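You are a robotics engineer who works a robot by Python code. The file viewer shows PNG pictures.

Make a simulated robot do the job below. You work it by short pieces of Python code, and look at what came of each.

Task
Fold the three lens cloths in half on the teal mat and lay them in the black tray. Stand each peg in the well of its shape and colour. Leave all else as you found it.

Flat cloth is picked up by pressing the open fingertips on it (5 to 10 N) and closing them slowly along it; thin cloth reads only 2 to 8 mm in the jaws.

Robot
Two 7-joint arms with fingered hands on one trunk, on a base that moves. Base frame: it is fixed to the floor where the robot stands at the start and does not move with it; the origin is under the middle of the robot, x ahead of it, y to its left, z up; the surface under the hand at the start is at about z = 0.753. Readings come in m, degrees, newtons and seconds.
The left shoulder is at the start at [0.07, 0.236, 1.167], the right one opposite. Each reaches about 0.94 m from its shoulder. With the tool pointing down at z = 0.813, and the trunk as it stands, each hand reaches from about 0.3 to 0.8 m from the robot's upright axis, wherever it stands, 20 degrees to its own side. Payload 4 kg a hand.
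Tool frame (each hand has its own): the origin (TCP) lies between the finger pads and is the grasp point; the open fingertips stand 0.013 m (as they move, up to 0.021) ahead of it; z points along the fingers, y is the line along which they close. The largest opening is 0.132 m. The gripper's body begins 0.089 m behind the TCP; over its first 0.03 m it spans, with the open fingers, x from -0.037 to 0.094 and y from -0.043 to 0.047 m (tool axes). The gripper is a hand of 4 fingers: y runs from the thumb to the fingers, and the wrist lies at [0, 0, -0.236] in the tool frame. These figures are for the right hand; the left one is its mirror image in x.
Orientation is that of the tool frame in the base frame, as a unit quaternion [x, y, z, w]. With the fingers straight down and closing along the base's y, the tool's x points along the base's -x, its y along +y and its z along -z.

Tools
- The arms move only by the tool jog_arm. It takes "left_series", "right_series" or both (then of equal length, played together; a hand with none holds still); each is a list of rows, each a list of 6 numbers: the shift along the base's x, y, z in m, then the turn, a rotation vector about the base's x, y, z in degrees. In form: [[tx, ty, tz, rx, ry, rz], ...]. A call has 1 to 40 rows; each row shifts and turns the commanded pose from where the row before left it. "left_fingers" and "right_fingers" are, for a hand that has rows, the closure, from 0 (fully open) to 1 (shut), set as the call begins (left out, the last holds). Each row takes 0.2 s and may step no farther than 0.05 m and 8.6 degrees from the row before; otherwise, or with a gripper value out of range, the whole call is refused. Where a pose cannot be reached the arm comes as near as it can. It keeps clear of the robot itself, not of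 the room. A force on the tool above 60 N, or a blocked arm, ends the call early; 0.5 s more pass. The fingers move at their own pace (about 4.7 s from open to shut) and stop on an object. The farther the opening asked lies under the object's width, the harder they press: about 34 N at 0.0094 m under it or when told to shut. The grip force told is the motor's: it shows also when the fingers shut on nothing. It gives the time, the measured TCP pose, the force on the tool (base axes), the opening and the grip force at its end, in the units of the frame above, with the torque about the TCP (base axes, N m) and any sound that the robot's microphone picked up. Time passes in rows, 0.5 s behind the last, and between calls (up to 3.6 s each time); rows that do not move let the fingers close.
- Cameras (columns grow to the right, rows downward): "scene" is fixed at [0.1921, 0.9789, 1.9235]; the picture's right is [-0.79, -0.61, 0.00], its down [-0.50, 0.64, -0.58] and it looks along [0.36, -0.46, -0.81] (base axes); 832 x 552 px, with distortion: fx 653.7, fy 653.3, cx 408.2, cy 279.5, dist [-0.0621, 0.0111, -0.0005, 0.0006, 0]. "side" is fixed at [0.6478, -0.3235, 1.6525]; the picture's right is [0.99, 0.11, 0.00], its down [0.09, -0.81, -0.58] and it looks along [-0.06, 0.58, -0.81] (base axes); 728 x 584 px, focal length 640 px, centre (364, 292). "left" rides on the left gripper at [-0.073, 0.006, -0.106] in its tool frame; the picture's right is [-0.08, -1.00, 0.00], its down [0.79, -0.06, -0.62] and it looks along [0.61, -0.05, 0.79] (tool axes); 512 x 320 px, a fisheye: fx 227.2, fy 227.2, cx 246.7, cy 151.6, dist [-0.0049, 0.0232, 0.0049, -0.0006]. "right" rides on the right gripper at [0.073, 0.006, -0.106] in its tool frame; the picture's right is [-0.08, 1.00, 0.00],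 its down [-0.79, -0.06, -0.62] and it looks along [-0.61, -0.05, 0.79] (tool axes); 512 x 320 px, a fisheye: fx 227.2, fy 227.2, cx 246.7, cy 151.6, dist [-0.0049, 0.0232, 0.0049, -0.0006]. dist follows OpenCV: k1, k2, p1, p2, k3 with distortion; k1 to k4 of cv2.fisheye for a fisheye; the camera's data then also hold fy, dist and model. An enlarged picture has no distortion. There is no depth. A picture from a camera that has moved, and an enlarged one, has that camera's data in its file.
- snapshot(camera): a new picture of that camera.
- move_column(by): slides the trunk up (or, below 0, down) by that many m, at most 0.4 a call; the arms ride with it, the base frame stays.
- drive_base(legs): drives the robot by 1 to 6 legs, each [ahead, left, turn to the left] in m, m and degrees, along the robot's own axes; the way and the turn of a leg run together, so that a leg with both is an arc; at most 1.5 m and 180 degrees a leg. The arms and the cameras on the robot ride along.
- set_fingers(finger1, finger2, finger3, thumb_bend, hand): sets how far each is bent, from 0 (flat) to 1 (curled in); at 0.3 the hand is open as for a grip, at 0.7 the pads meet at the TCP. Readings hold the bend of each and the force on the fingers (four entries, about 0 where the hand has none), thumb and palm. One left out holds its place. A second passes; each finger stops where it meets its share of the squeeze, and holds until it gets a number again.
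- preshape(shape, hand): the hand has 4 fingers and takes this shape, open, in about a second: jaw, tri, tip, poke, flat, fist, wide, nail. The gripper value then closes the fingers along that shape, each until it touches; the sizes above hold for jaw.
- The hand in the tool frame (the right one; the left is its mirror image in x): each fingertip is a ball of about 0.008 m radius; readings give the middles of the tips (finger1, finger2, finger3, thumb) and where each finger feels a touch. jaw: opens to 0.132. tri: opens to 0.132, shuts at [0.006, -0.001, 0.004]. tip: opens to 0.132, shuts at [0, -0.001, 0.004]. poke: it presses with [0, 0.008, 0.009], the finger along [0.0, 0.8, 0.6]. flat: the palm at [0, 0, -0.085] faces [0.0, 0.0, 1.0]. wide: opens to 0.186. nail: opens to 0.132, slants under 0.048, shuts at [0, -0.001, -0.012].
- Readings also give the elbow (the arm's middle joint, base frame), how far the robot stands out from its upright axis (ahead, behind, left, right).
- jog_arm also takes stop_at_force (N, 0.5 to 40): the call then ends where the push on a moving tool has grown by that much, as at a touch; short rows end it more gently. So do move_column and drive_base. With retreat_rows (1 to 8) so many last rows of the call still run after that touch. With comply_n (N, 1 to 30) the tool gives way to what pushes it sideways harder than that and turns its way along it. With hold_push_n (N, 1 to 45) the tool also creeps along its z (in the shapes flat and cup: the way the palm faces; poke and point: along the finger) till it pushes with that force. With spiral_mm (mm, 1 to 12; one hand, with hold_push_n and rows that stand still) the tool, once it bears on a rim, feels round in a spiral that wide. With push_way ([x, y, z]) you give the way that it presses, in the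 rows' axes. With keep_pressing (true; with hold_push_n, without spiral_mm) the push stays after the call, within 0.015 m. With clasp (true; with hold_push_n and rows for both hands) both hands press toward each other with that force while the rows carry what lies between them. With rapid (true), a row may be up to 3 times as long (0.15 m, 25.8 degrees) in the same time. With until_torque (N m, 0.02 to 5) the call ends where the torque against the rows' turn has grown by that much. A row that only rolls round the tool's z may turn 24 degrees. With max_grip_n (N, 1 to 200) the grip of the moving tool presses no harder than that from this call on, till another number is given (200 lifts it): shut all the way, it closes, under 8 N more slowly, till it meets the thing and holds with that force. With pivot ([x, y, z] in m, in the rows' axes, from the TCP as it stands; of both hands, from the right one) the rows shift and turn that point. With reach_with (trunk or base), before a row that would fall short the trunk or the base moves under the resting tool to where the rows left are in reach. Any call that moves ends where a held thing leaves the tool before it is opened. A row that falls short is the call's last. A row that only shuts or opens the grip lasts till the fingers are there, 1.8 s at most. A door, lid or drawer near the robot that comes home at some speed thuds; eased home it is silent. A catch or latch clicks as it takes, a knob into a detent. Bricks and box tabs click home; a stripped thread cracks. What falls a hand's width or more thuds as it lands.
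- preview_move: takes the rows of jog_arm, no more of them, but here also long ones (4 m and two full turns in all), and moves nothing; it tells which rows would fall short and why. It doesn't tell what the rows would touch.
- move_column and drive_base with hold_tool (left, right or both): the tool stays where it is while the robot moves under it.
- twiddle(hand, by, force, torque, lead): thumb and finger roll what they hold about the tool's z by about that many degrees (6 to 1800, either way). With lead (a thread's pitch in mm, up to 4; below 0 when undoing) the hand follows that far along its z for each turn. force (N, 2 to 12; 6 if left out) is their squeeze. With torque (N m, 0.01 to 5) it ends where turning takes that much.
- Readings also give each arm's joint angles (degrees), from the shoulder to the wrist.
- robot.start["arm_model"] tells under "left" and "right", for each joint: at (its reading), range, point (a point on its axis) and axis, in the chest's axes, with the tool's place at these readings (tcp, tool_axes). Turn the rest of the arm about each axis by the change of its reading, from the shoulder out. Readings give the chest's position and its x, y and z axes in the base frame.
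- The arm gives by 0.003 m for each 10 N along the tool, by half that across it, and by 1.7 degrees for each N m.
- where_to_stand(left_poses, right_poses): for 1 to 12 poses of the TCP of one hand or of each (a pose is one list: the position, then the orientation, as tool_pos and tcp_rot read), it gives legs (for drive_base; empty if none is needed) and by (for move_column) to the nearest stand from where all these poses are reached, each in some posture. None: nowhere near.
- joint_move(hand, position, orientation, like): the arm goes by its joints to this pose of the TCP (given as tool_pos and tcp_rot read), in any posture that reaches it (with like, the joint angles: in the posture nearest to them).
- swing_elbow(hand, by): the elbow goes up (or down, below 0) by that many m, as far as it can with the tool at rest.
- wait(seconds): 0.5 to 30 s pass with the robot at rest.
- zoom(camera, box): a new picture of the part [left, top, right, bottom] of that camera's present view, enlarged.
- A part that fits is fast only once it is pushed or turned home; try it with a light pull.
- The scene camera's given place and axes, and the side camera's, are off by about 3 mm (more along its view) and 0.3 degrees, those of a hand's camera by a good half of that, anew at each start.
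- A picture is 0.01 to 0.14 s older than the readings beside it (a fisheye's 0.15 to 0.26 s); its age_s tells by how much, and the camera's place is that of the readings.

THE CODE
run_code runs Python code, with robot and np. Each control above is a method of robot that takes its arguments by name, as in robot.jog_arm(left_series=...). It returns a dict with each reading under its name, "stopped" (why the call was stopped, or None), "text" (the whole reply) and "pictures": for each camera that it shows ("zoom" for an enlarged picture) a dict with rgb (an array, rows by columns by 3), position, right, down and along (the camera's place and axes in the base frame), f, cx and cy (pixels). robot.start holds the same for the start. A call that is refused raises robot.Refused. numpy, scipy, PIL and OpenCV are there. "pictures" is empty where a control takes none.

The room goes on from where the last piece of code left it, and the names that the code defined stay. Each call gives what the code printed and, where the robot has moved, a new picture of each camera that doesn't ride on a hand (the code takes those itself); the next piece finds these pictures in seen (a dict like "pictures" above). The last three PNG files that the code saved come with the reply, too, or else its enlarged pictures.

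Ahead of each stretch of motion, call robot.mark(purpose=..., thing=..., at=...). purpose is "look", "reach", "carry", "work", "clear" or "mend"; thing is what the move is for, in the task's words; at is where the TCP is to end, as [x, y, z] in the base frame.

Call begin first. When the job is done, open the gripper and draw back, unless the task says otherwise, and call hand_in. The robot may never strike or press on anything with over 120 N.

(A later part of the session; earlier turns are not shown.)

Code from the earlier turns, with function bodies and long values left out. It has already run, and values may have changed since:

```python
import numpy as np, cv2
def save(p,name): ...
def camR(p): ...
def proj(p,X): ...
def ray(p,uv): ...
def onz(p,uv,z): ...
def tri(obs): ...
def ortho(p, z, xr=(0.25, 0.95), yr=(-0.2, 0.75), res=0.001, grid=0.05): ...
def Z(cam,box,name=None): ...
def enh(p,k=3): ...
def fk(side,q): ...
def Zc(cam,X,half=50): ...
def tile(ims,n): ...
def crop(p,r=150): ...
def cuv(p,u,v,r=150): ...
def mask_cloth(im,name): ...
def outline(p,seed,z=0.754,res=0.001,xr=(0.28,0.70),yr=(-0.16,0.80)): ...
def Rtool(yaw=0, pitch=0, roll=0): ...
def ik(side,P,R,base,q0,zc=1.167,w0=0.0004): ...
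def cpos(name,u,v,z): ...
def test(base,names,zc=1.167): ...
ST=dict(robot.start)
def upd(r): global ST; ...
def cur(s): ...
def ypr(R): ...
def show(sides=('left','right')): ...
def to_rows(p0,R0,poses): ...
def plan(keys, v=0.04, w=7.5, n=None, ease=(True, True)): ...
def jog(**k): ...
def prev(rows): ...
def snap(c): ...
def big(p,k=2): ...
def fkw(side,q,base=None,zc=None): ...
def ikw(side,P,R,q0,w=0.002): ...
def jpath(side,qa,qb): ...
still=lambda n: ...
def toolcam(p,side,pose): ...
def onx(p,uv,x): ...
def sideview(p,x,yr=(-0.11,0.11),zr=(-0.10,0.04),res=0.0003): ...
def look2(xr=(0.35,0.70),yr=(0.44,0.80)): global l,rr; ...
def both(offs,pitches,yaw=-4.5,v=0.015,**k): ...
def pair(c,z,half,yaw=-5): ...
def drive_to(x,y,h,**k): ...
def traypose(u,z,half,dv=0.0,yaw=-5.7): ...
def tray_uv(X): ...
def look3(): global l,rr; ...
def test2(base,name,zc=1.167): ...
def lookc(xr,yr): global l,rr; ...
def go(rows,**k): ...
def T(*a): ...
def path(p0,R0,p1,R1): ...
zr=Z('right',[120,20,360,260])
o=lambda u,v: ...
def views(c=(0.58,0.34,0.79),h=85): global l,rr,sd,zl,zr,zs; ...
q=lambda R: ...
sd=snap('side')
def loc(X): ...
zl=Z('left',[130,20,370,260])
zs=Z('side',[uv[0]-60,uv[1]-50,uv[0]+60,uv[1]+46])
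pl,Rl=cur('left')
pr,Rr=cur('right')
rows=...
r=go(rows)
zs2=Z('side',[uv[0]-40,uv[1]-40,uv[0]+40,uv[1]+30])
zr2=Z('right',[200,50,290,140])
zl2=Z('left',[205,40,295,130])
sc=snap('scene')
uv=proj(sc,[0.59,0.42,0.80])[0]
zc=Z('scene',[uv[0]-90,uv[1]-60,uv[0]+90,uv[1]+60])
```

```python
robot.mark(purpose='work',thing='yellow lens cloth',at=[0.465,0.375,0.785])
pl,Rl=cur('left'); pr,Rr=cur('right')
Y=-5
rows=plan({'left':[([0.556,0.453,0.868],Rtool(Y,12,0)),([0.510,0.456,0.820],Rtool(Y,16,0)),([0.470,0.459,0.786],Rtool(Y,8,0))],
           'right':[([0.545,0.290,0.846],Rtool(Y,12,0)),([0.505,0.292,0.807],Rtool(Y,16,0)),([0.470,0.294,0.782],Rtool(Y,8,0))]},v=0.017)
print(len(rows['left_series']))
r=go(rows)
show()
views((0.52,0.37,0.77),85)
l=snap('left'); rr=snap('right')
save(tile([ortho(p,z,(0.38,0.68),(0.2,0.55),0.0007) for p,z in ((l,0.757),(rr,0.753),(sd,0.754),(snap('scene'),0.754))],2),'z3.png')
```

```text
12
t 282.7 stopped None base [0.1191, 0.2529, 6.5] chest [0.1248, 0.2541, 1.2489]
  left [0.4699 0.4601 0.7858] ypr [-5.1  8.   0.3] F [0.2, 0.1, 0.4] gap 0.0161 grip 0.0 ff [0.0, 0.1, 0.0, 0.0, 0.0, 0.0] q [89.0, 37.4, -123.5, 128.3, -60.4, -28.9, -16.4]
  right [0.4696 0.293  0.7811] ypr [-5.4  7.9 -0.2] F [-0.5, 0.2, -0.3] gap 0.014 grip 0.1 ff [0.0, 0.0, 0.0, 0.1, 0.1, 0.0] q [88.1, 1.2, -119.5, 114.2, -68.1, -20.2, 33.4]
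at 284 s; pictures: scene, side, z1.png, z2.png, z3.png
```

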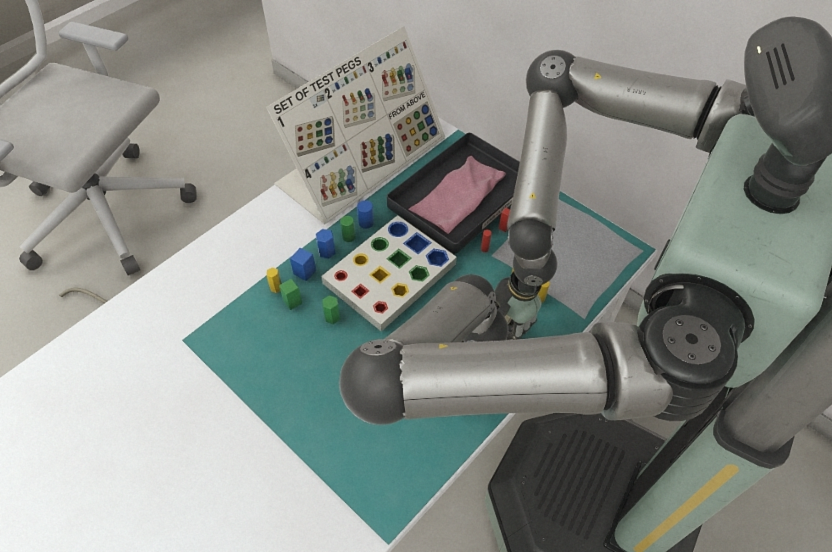

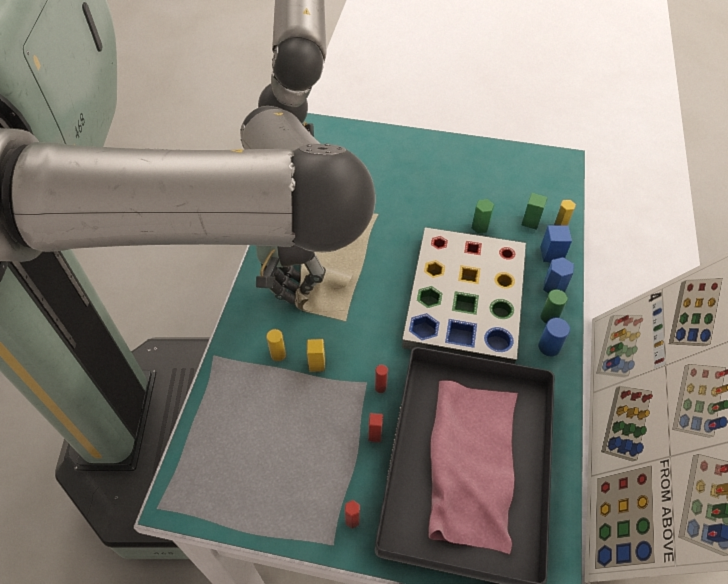

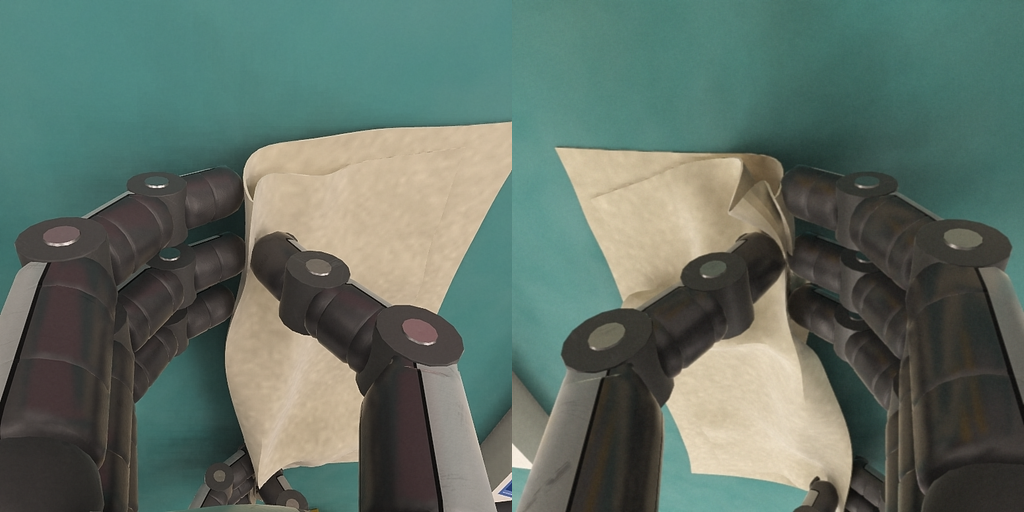

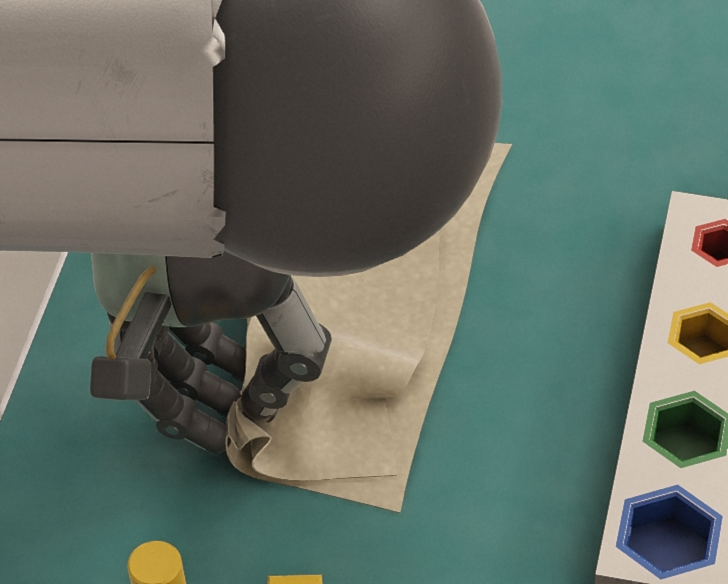

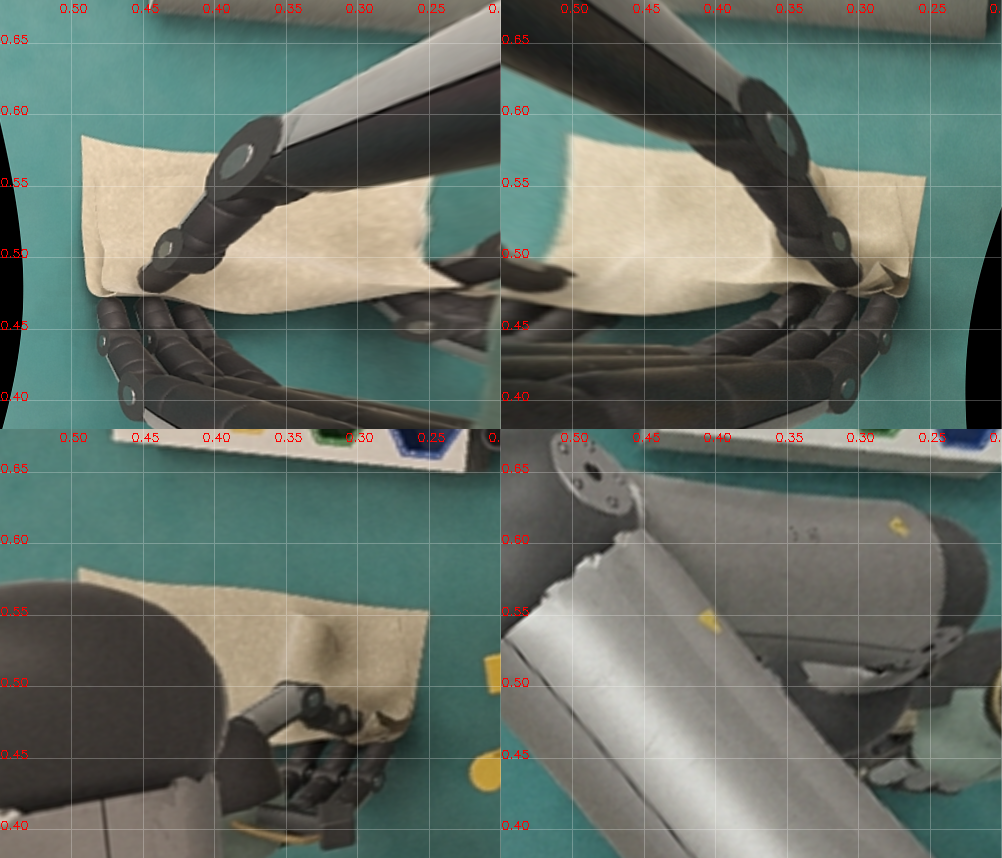

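```python
robot.mark(purpose='clear',thing='yellow lens cloth',at=[0.44,0.38,0.80])
pl,Rl=cur('left'); pr,Rr=cur('right')
R0=Rtool(Y,0,0)
rows=plan({'left':[(pl+[-0.034,0.003,0.0],R0),(pl+[-0.030,0.0,0.022],R0)],'right':[(pr+[-0.036,0.003,0.0],R0),(pr+[-0.032,0.0,0.026],R0)]},n=11,ease=(False,True))
r=go(rows,left_fingers=0.66,right_fingers=0.66)
show()
views((0.50,0.37,0.77),85)
l=snap('left'); rr=snap('right')
save(tile([ortho(p,z,(0.38,0.68),(0.2,0.55),0.0007) for p,z in ((l,0.757),(rr,0.753),(sd,0.754),(snap('scene'),0.754))],2),'z3.png')
```

```text
t 286.7 stopped None base [0.1191, 0.2529, 6.5] chest [0.1246, 0.2542, 1.2488]
  left [0.4392 0.4606 0.8078] ypr [-5.1  0.1 -0.2] F [0.1, 0.1, 0.3] gap 0.0451 grip 0.0 ff [0.0, 0.1, 0.0, 0.0, 0.0, 0.0] q [91.6, 37.6, -121.2, 130.7, -65.2, -18.4, -12.8]
  right [0.4371 0.2935 0.8076] ypr [-4.8 -0.1 -0.1] F [-0.9, 0.3, 0.0] gap 0.0451 grip 0.1 ff [0.1, 0.1, 0.1, 0.0, 0.0, 0.1] q [89.1, 4.6, -114.8, 118.1, -68.2, -12.3, 32.6]
at 287 s; pictures: scene, side, z1.png, z2.png, z3.png
```

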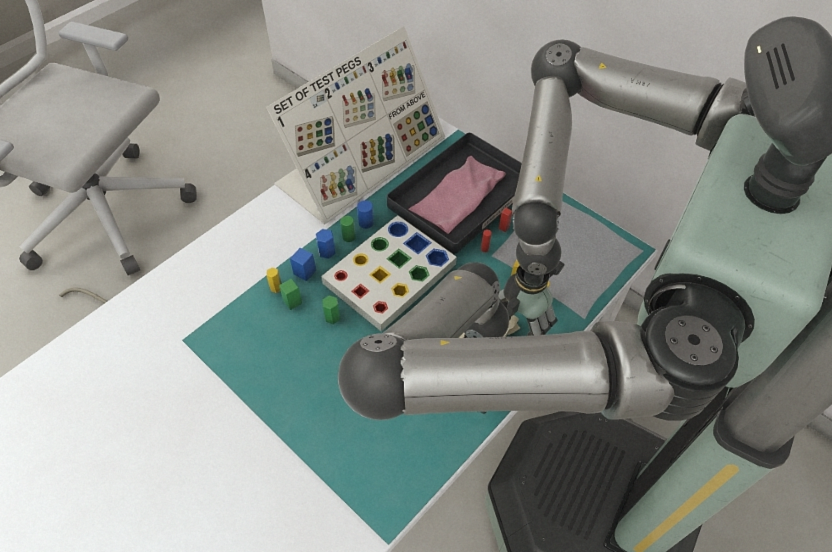

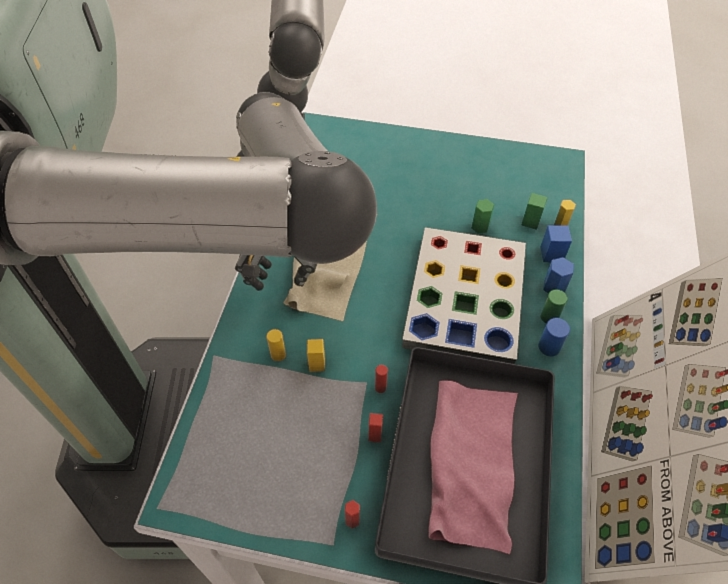

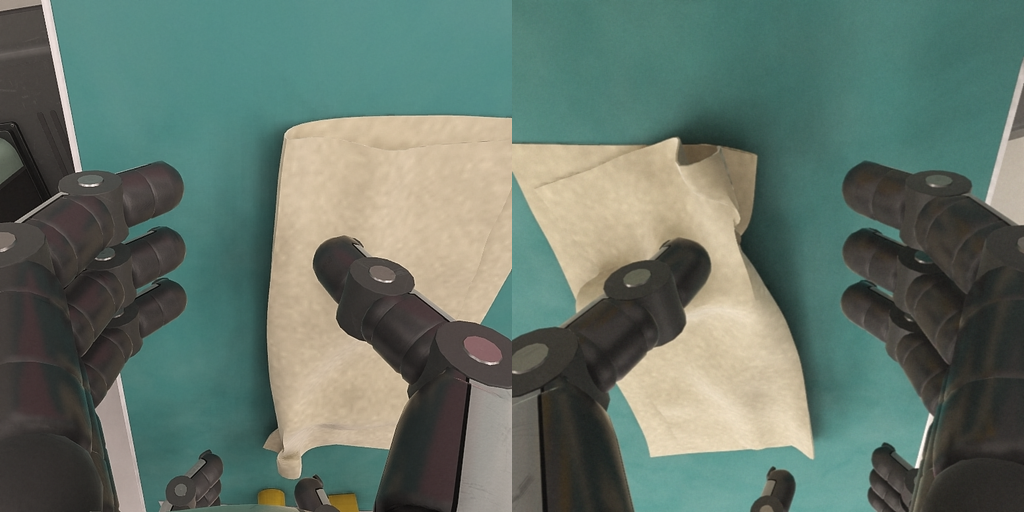

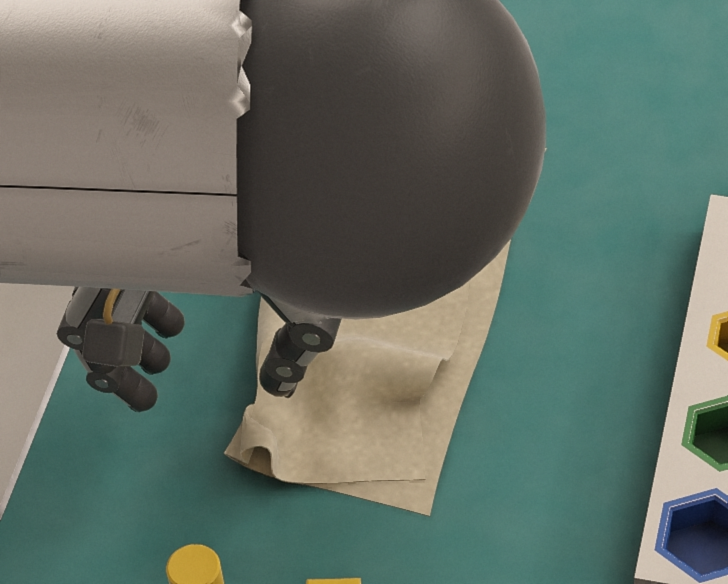

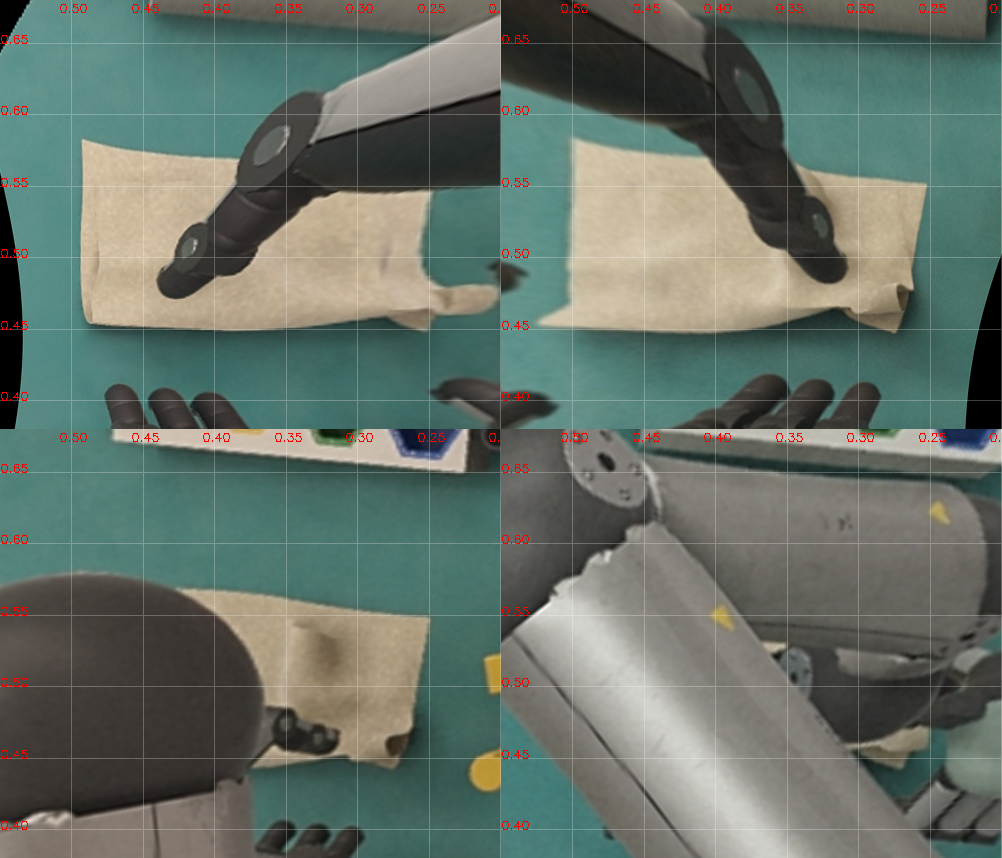

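```python
zl2=Z('left',[235,50,395,210]); zr2=Z('right',[170,50,290,170]); save(tile([zl2['rgb'],zr2['rgb']],2),'z1.png')
zr3=Z('right',[200,170,290,260]); zl3=Z('left',[220,180,310,270]); save(tile([zl3['rgb'],zr3['rgb']],2),'z2.png')
print('left lip end'); T((zl,(284,133)),(zr,o(813,457)))
print('right loop top'); T((zr,o(700,146)),(zs,(255,447)))
T((zr,o(700,146)),(zl,(290,478)))
print('right fold end'); T((zr,o(757,154)),(zs,(225,453))); T((zr,o(757,154)),(zl,(263,448)))
for z in (0.757,0.765,0.775): print(z,[np.round(onz(zl,uv,z)[0,:2],3).tolist() for uv in ((284,135),(277,200),(268,280),(270,380))])
im=ortho(l,0.757,(0.43,0.61),(0.38,0.52),0.0003,0.02).astype(float); save(np.clip((im-170)*3+150,0,255).astype(np.uint8),'z3.png')
```

```text
left lip end
[0.4515 0.4916 0.7704] [0.0016 0.0016]
right loop top
[0.4629 0.2603 0.7806] [0.0012 0.0012]
[0.4645 0.2587 0.7833] [0.0031 0.0031]
right fold end
[0.4454 0.2716 0.759 ] [0.0009 0.0009]
[0.4469 0.2696 0.7674] [0.0019 0.0019]
0.757 [[0.454, 0.487], [0.453, 0.459], [0.45, 0.414], [0.453, 0.334]]
0.765 [[0.454, 0.489], [0.452, 0.463], [0.449, 0.421], [0.452, 0.344]]
0.775 [[0.453, 0.492], [0.451, 0.467], [0.449, 0.428], [0.451, 0.357]]
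at 287 s; pictures: z1.png, z2.png, z3.png
```

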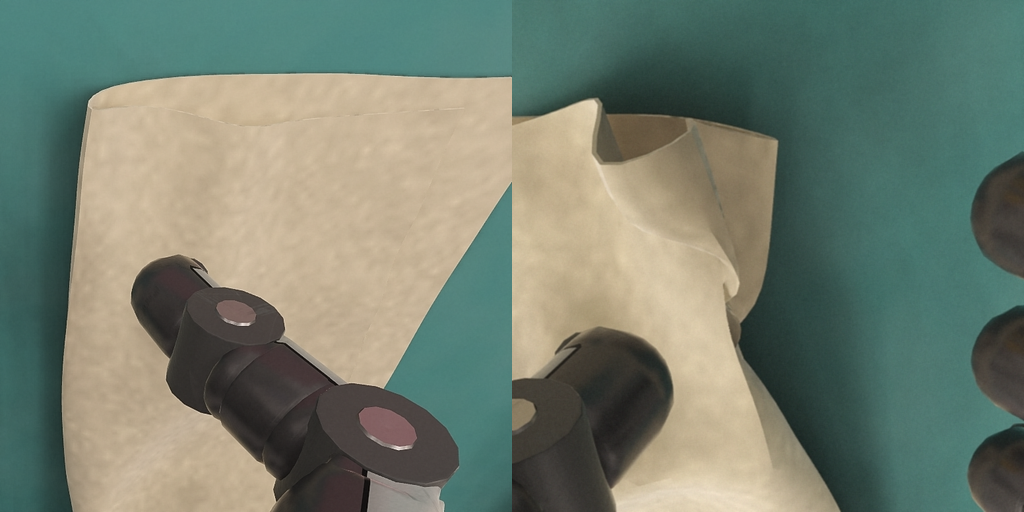

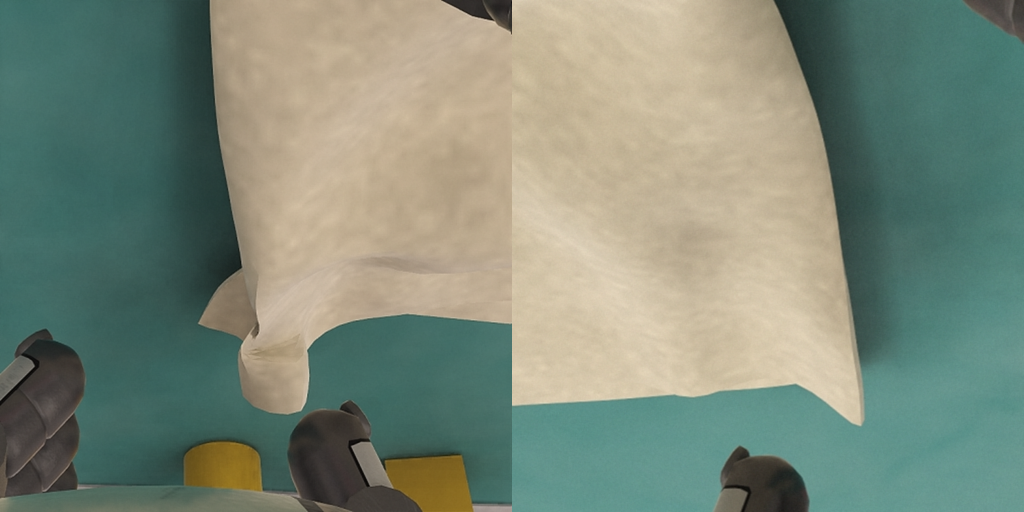

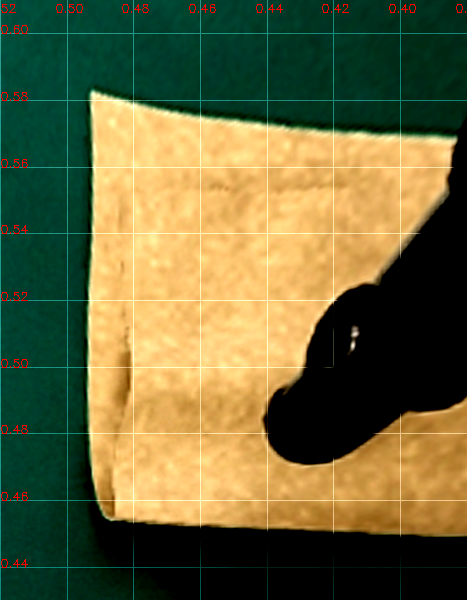

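```python
robot.mark(purpose='reach',thing='yellow lens cloth',at=[0.474,0.38,0.77])
YF=-1.0; Rf=Rtool(YF,-1.0,0)
rows=plan({'left':[([0.450,0.462,0.792],Rf),([0.4515,0.462,0.7712],Rf)],'right':[([0.451,0.298,0.790],Rf),([0.453,0.298,0.7680],Rf)]},v=0.011,ease=(True,True))
r=go(rows); show()
for s in ('left','right'): print(ST[s+'_moment'])
zl=Z('left',[150,30,350,230]); zr=Z('right',[140,30,340,230]); save(tile([zl['rgb'],zr['rgb']],2),'z1.png')
```

```text
t 288.6 stopped None base [0.1191, 0.2529, 6.5] chest [0.1245, 0.254, 1.2498]
  left [0.4518 0.4618 0.7719] ypr [-1.  -1.2  0.1] F [-0.1, 0.5, 2.1] gap 0.0448 grip 0.0 ff [0.1, 0.1, 0.1, 0.0, 0.0, 0.0] q [87.8, 35.7, -123.0, 123.3, -61.7, -18.7, -14.1]
  right [0.4538 0.2983 0.7682] ypr [-1.1 -0.8 -0.3] F [-0.4, -0.2, 2.0] gap 0.0451 grip 0.2 ff [0.0, 0.0, 0.1, 0.0, 0.0, 0.0] q [85.9, 3.8, -118.8, 110.5, -63.8, -13.0, 22.1]
[0.02, -0.04, 0.01]
[-0.04, -0.13, 0.0]
at 289 s; pictures: scene, side, z1.png
```

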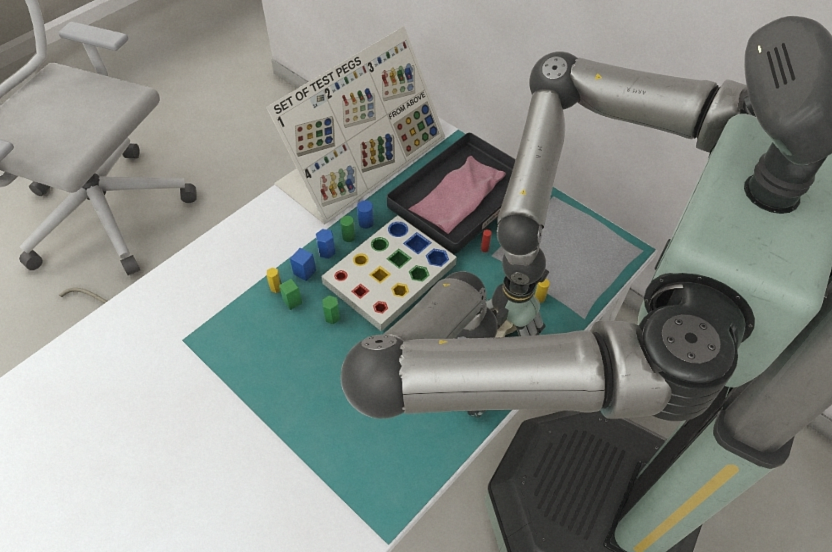

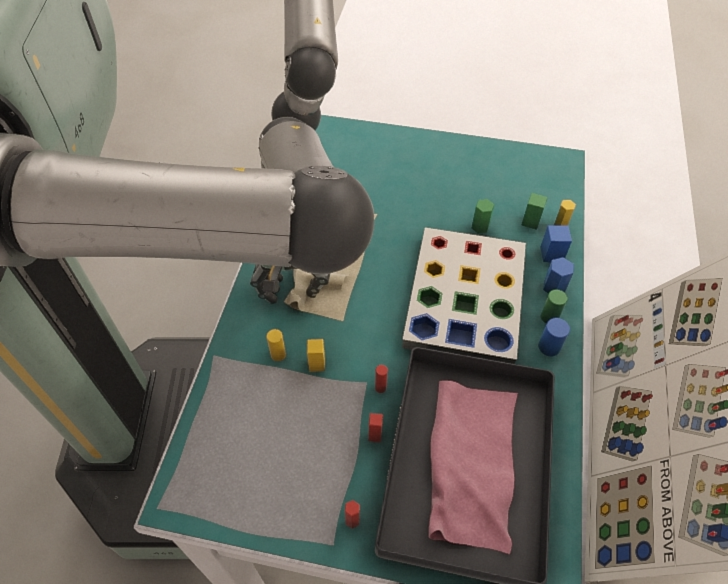

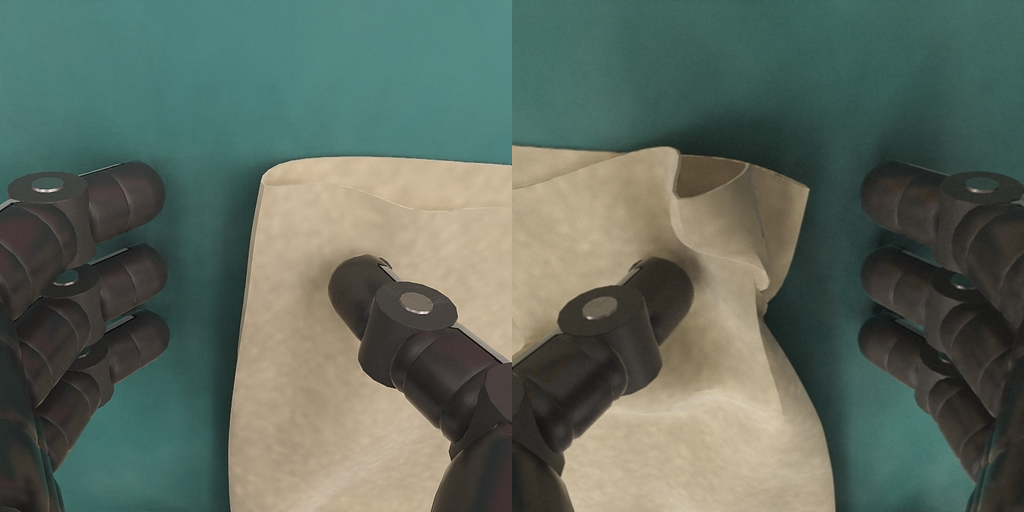

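```python
robot.mark(purpose='reach',thing='yellow lens cloth',at=[0.473,0.38,0.77])
r=jog(left_series=[[0.0035,0,0,0,0,0]]*6,right_series=[[0.003,0,0,0,0,0]]*6,left_fingers=0.92,right_fingers=0.92)
show(); print(ST['left_bend'],ST['right_bend'])
zl=Z('left',[170,50,330,210]); zr=Z('right',[160,50,320,210]); save(tile([zl['rgb'],zr['rgb']],2),'z1.png')
```

```text
t 291.1 stopped None base [0.1191, 0.2529, 6.5] chest [0.1247, 0.2541, 1.2498]
  left [0.4716 0.4622 0.7709] ypr [-1.  -1.3  0.2] F [-0.5, 0.0, 1.1] gap 0.0053 grip 1.7 ff [0.1, 0.0, 0.1, 0.0, 0.0, 0.1] q [87.9, 35.1, -122.1, 119.9, -61.7, -16.4, -16.5]
  right [0.471  0.2979 0.7685] ypr [-1.1 -1.  -0.3] F [-0.5, 0.3, -0.1] gap 0.0046 grip 0.9 ff [0.0, 0.1, 0.0, 0.0, 0.0, 0.1] q [86.3, 4.8, -118.7, 108.4, -63.3, -11.6, 19.1]
[0.7, 0.69, 0.69, 0.69] [0.7, 0.69, 0.7, 0.68]
at 291 s; pictures: scene, side, z1.png
```

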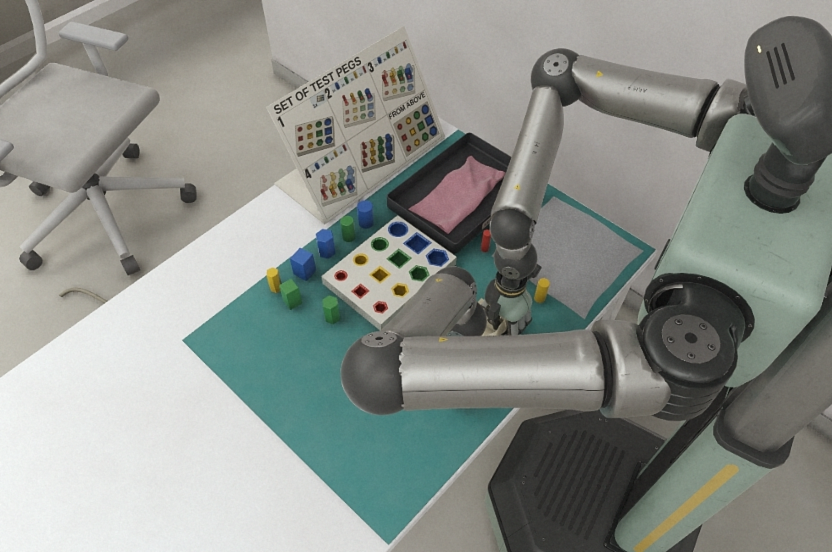

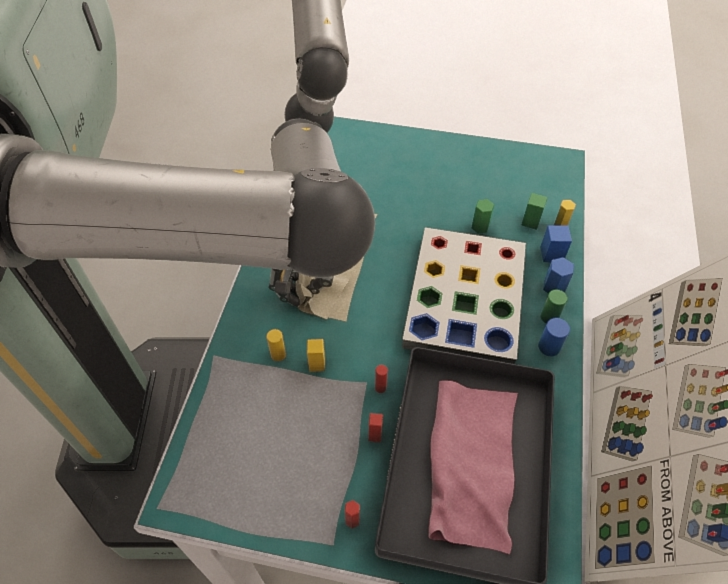

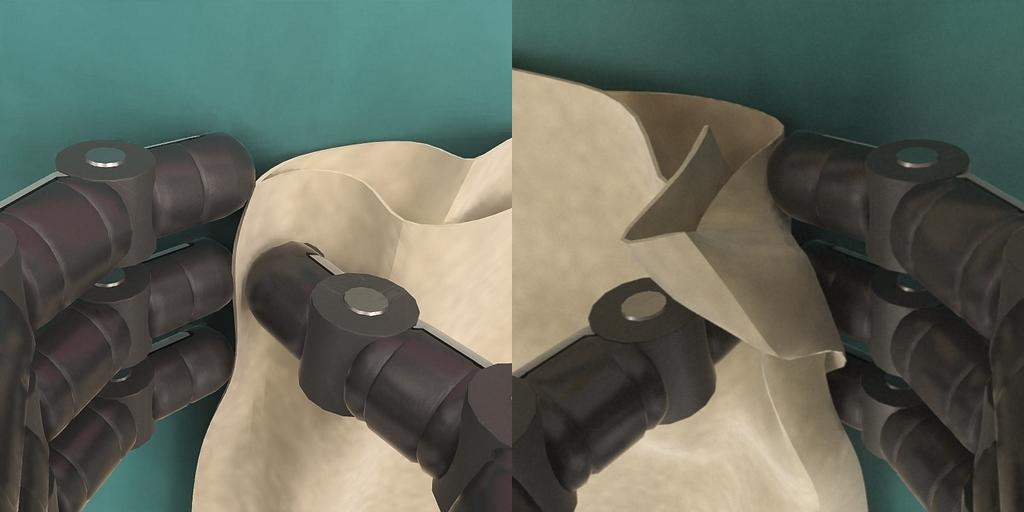

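```python
for h in ('left','right'):
    upd(robot.set_fingers(finger1=0.69,finger2=0.735,finger3=0.69,thumb_bend=0.725,hand=h))
print(ST['left_bend'],ST['right_bend'])
robot.mark(purpose='carry',thing='yellow lens cloth',at=[0.50,0.38,0.83])
pl,Rl=cur('left'); pr,Rr=cur('right')
rows=plan({'left':[(pl+[0.002,0.001,0.02],Rl),(pl+[0.025,0.003,0.06],Rtool(YF,0,0))],'right':[(pr+[0.002,0,0.02],Rr),(pr+[0.025,-0.001,0.06],Rtool(YF,0,0))]},v=0.014)
r=go(rows); show(); print(ST['left_bend'],ST['right_bend'])
zl=Z('left',[150,30,350,230]); zr=Z('right',[140,30,340,230]); save(tile([zl['rgb'],zr['rgb']],2),'z1.png')
zr3=Z('right',[210,170,290,260]); zl3=Z('left',[210,170,290,260]); save(tile([zl3['rgb'],zr3['rgb']],2),'z2.png')
```

```text
[0.69, 0.7, 0.69, 0.71] [0.69, 0.7, 0.69, 0.69]
t 294.9 stopped None base [0.1191, 0.2529, 6.5] chest [0.1248, 0.2538, 1.2502]
  left [0.4971 0.4658 0.8312] ypr [-1.   0.2  0. ] F [0.0, -0.1, 0.1] gap 0.0147 grip 0.0 ff [0.1, 0.1, 0.0, 0.0, 0.0, 0.1] q [95.0, 37.3, -118.0, 123.2, -66.7, -10.2, -14.7]
  right [0.4965 0.2971 0.8282] ypr [-0.6 -0.1  0.2] F [-0.5, 0.0, 0.0] gap 0.015 grip 0.0 ff [0.1, 0.0, 0.1, 0.1, 0.0, 0.0] q [93.4, 7.8, -114.3, 112.1, -66.2, -5.8, 19.4]
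[0.69, 0.7, 0.69, 0.7] [0.69, 0.7, 0.69, 0.69]
at 296 s; pictures: scene, side, z1.png, z2.png
```

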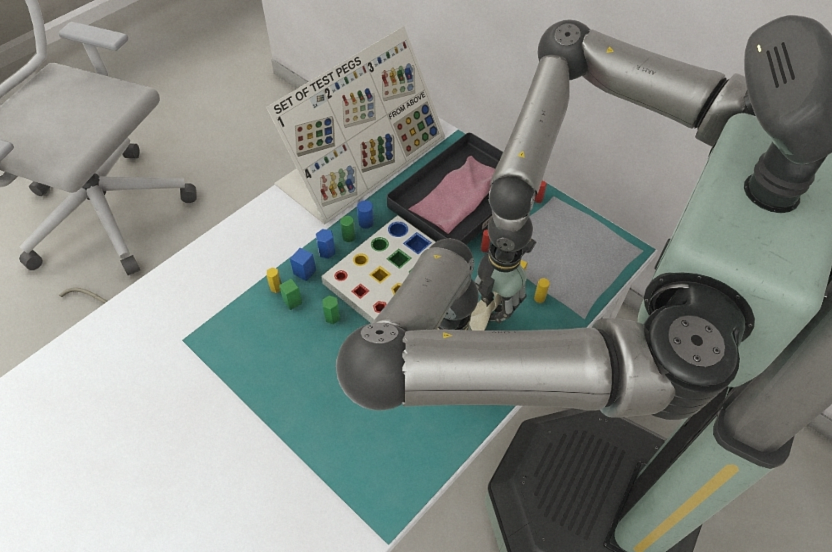

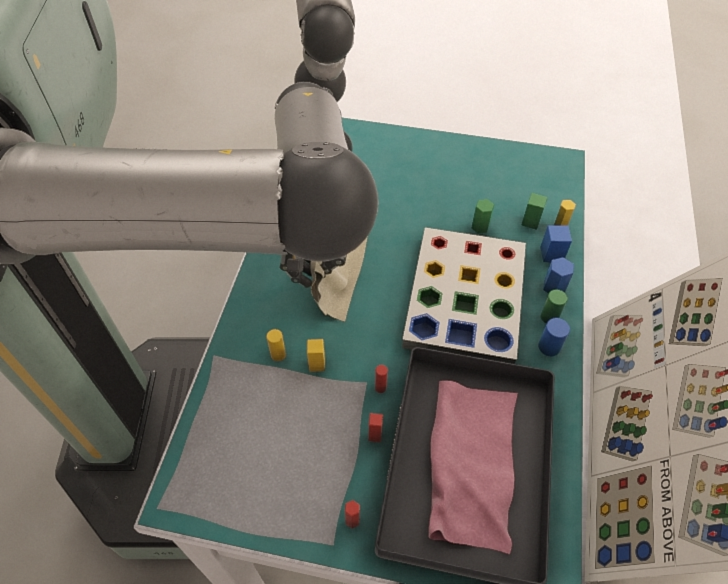

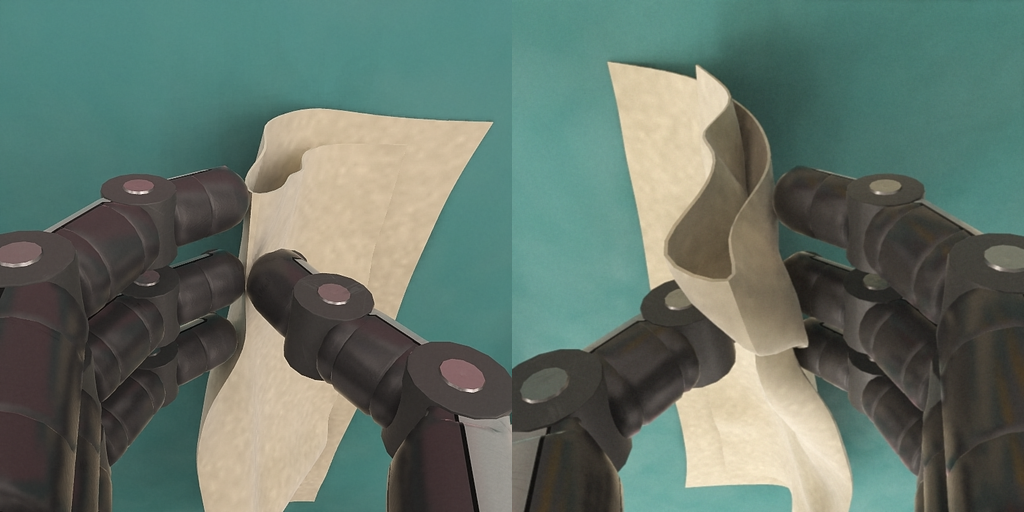

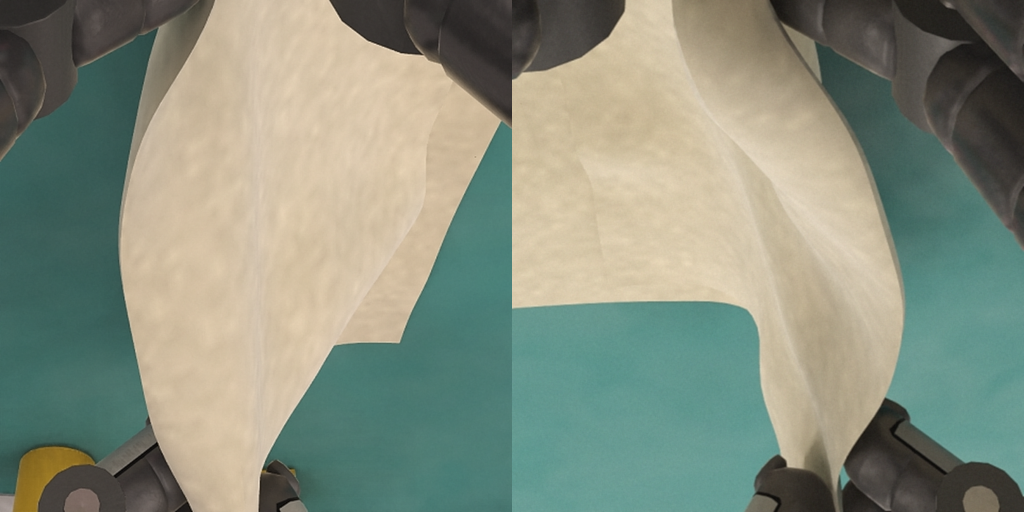

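```python
print('left mismatch',np.round(onz(zl,(493,122),0.757),3),np.round(onz(zl,(405,145),0.758),3))
print('right',np.round(onz(zr,o(608,62),0.753),3),np.round(onz(zr,o(697,66),0.755),3))
robot.mark(purpose='carry',thing='yellow lens cloth',at=[0.60,0.38,0.955])
Y2=4; a=np.radians(Y2); c=np.array([0.60,0.381,0]); e=np.array([-np.sin(a),np.cos(a),0])*0.0835
rows=plan({'left':[([0.555,0.465,0.895],Rtool(0,2,0)),(c+e+[0,0,0.962],Rtool(Y2,5,0))],'right':[([0.552,0.298,0.885],Rtool(0,2,0)),(c-e+[0,0,0.950],Rtool(Y2,5,0))]},v=0.018)
r=go(rows); show()
views((0.60,0.37,0.89),95)
sc=snap('scene'); uv=proj(sc,[0.59,0.42,0.87])[0]
zc=Z('scene',[uv[0]-90,uv[1]-60,uv[0]+90,uv[1]+60]); save(zc,'z3.png')
```

```text
left mismatch [[0.584 0.492 0.757]] [[0.555 0.482 0.758]]
right [[0.553 0.252 0.753]] [[0.524 0.256 0.755]]
t 298.6 stopped None base [0.1191, 0.2529, 6.5] chest [0.1253, 0.2536, 1.2499]
  left [0.5943 0.4637 0.9616] ypr [ 4.2  4.8 -0.3] F [0.0, 0.0, 0.1] gap 0.015 grip 0.0 ff [0.0, 0.1, 0.0, 0.1, 0.0, 0.0] q [112.3, 34.6, -114.1, 115.4, -70.9, 7.0, -13.3]
  right [0.6064 0.2978 0.9501] ypr [3.7 5.  0.3] F [-0.5, 0.1, -0.3] gap 0.015 grip 0.0 ff [0.0, 0.0, 0.1, 0.0, 0.1, 0.0] q [110.0, 11.1, -111.8, 105.0, -68.0, 9.3, 5.7]
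at 300 s; pictures: scene, side, z1.png, z2.png, z3.png
```

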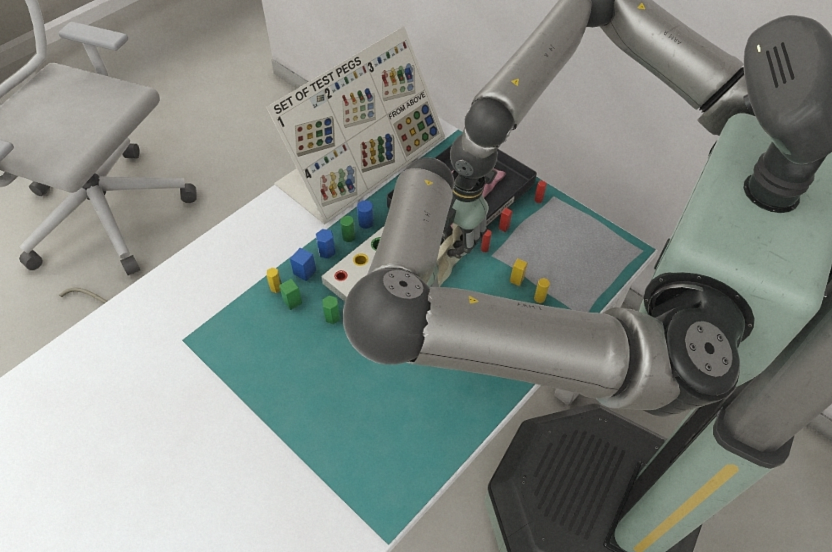

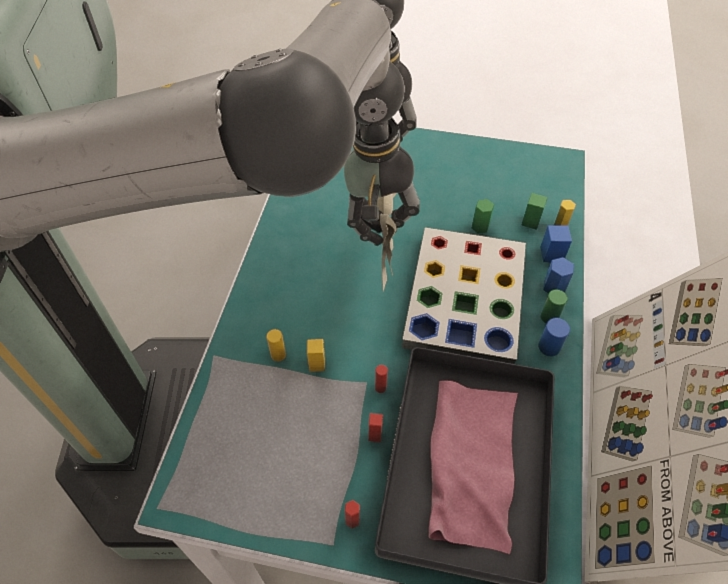

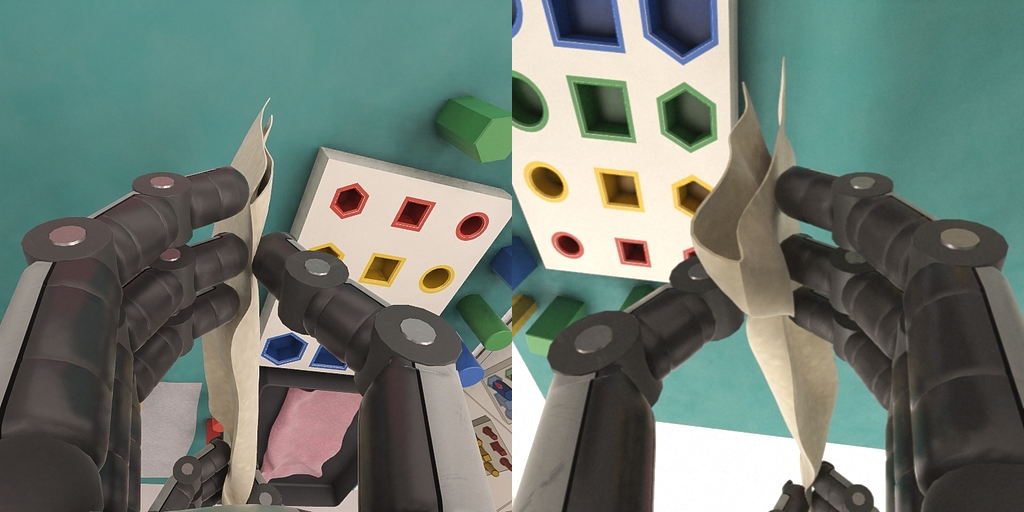

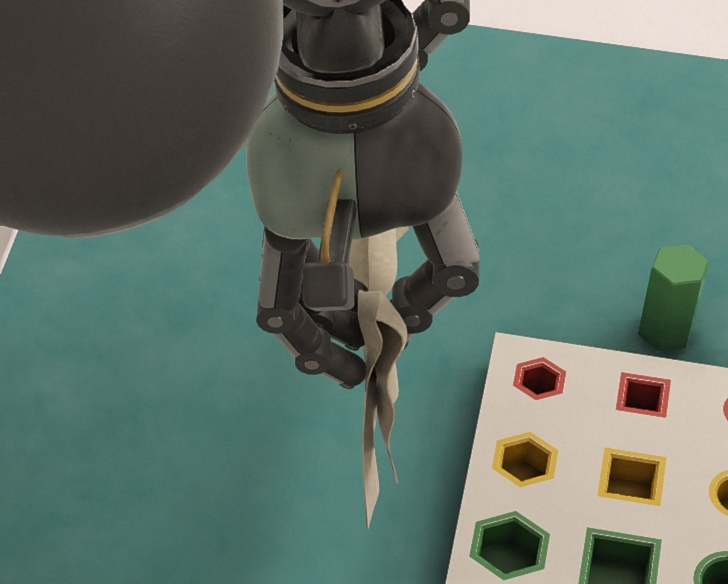

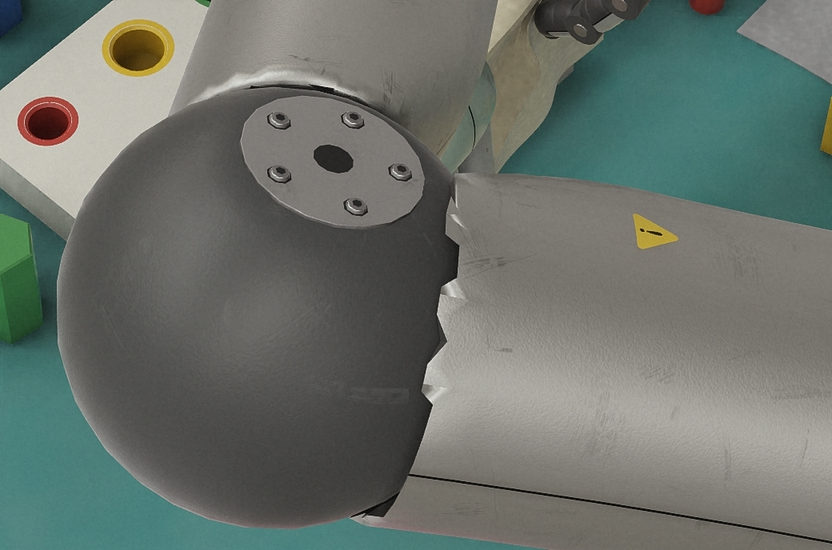

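```python
qL=ST['left_joint angles']; qR=ST['right_joint angles']
A,B=traypose(0.09,0.905,0.083); B[2]=0.875
A2,B2=traypose(-0.04,0.785,0.083)
A3,B3=traypose(0.085,0.78,0.083)
tests=[('left',A,Rtool(-5.7,22,0)),('right',B,Rtool(-5.7,22,0)),('left',A2,Rtool(-5.7,0,0)),('right',B2,Rtool(-5.7,0,0)),('left',A3,Rtool(-5.7,15,0)),('right',B3,Rtool(-5.7,15,0)),
       ('left',[0.47,0.105,0.77],Rtool(-5,0,0)),('right',[0.455,-0.055,0.767],Rtool(-5,0,0)),('left',[0.42,0.11,0.785],Rtool(-5,10,0)),('right',[0.405,-0.05,0.78],Rtool(-5,10,0))]
for b in [(0.1185,0.2413,-11.4),(0.1185,0.2413,-18),(0.14,0.255,-18),(0.14,0.255,-24),(0.16,0.27,-18),(0.16,0.27,-24),(0.16,0.27,-30)]:
    out=[]
    for s,p,R in tests:
        qq,e,m,el=ik(s,p,R,b,qL if s=='left' else qR,1.25); out.append('%s%d/%d'%('!' if e>0.001 else '',round(m),round(qq[3])))
    print(b,out)
```

```text
(0.1185, 0.2413, -11.4) ['15/30', '23/48', '13/38', '19/54', '!0/16', '13/22', '19/97', '19/117', '11/109', '11/133']
(0.1185, 0.2413, -18) ['18/50', '23/30', '18/53', '18/39', '12/23', '!0/15', '21/103', '20/112', '16/113', '15/129']
(0.14, 0.255, -18) ['18/55', '23/43', '19/58', '18/50', '16/24', '0/21', '20/102', '19/116', '12/112', '13/131']
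(0.14, 0.255, -24) ['18/66', '16/27', '20/67', '17/36', '19/40', '!0/14', '21/107', '20/111', '15/116', '16/128']
(0.16, 0.27, -18) ['17/58', '24/53', '19/60', '19/59', '21/29', '21/25', '19/101', '19/118', '8/110', '10/134']
(0.16, 0.27, -24) ['18/68', '23/39', '20/70', '18/46', '19/45', '!0/16', '20/106', '20/114', '11/114', '14/130']
(0.16, 0.27, -30) ['18/77', '8/26', '20/77', '10/33', '20/57', '!0/14', '21/111', '21/109', '15/117', '18/126']
at 300 s; pictures: none, as the robot has not moved
```

```python
robot.mark(purpose='carry',thing='yellow lens cloth',at=[0.84,0.02,0.90])
r=drive_to(0.16,0.27,-18); show()
Rt=lambda p:Rtool(-5.7,p,0)
A,B=traypose(0.082,0.915,0.083); B[2]=0.890
A1,B1=traypose(0.03,0.945,0.083,dv=0.04); B1[2]=0.928
rows=plan({'left':[(A1,Rtool(-9,16,0)),(A,Rt(20))],'right':[(B1,Rtool(-9,16,0)),(B,Rt(20))]},v=0.024)
print(len(rows['left_series']))
r=go(rows); show()
views((0.80,0.02,0.82),105)
```

```text
t 301.9 stopped None base [0.1614, 0.2742, -18.1] chest [0.1665, 0.2693, 1.25]
  left [0.6809 0.266  0.9614] ypr [-20.1   4.8  -0.3] F [0.2, 0.0, 0.3] gap 0.015 grip 0.1 ff [0.1, 0.0, 0.0, 0.0, 0.0, 0.0] q [112.3, 34.5, -114.1, 115.2, -70.9, 7.0, -13.4]
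  right [0.6227 0.1098 0.9499] ypr [-20.7   5.    0.3] F [-0.5, 0.2, -0.6] gap 0.015 grip 0.0 ff [0.0, 0.1, 0.0, 0.1, 0.0, 0.0] q [110.0, 11.1, -111.8, 104.9, -68.0, 9.3, 5.6]
14
t 306.0 stopped None base [0.1614, 0.2742, -18.1] chest [0.167, 0.268, 1.2493]
  left [0.8499 0.101  0.916 ] ypr [-6.  19.8  0.1] F [0.0, 0.1, 0.0] gap 0.015 grip 0.0 ff [0.1, 0.0, 0.0, 0.0, 0.1, 0.0] q [100.3, 3.4, -118.4, 64.3, -63.6, 1.7, -14.7]
  right [ 0.8329 -0.0645  0.8898] ypr [-5.7 19.9  0.2] F [-0.2, 0.1, -0.1] gap 0.0147 grip 0.0 ff [0.0, 0.1, 0.0, 0.0, 0.1, 0.0] q [100.6, 11.8, -127.5, 64.4, -46.7, 9.7, -42.7]
at 307 s; pictures: scene, side, z1.png, z2.png
```

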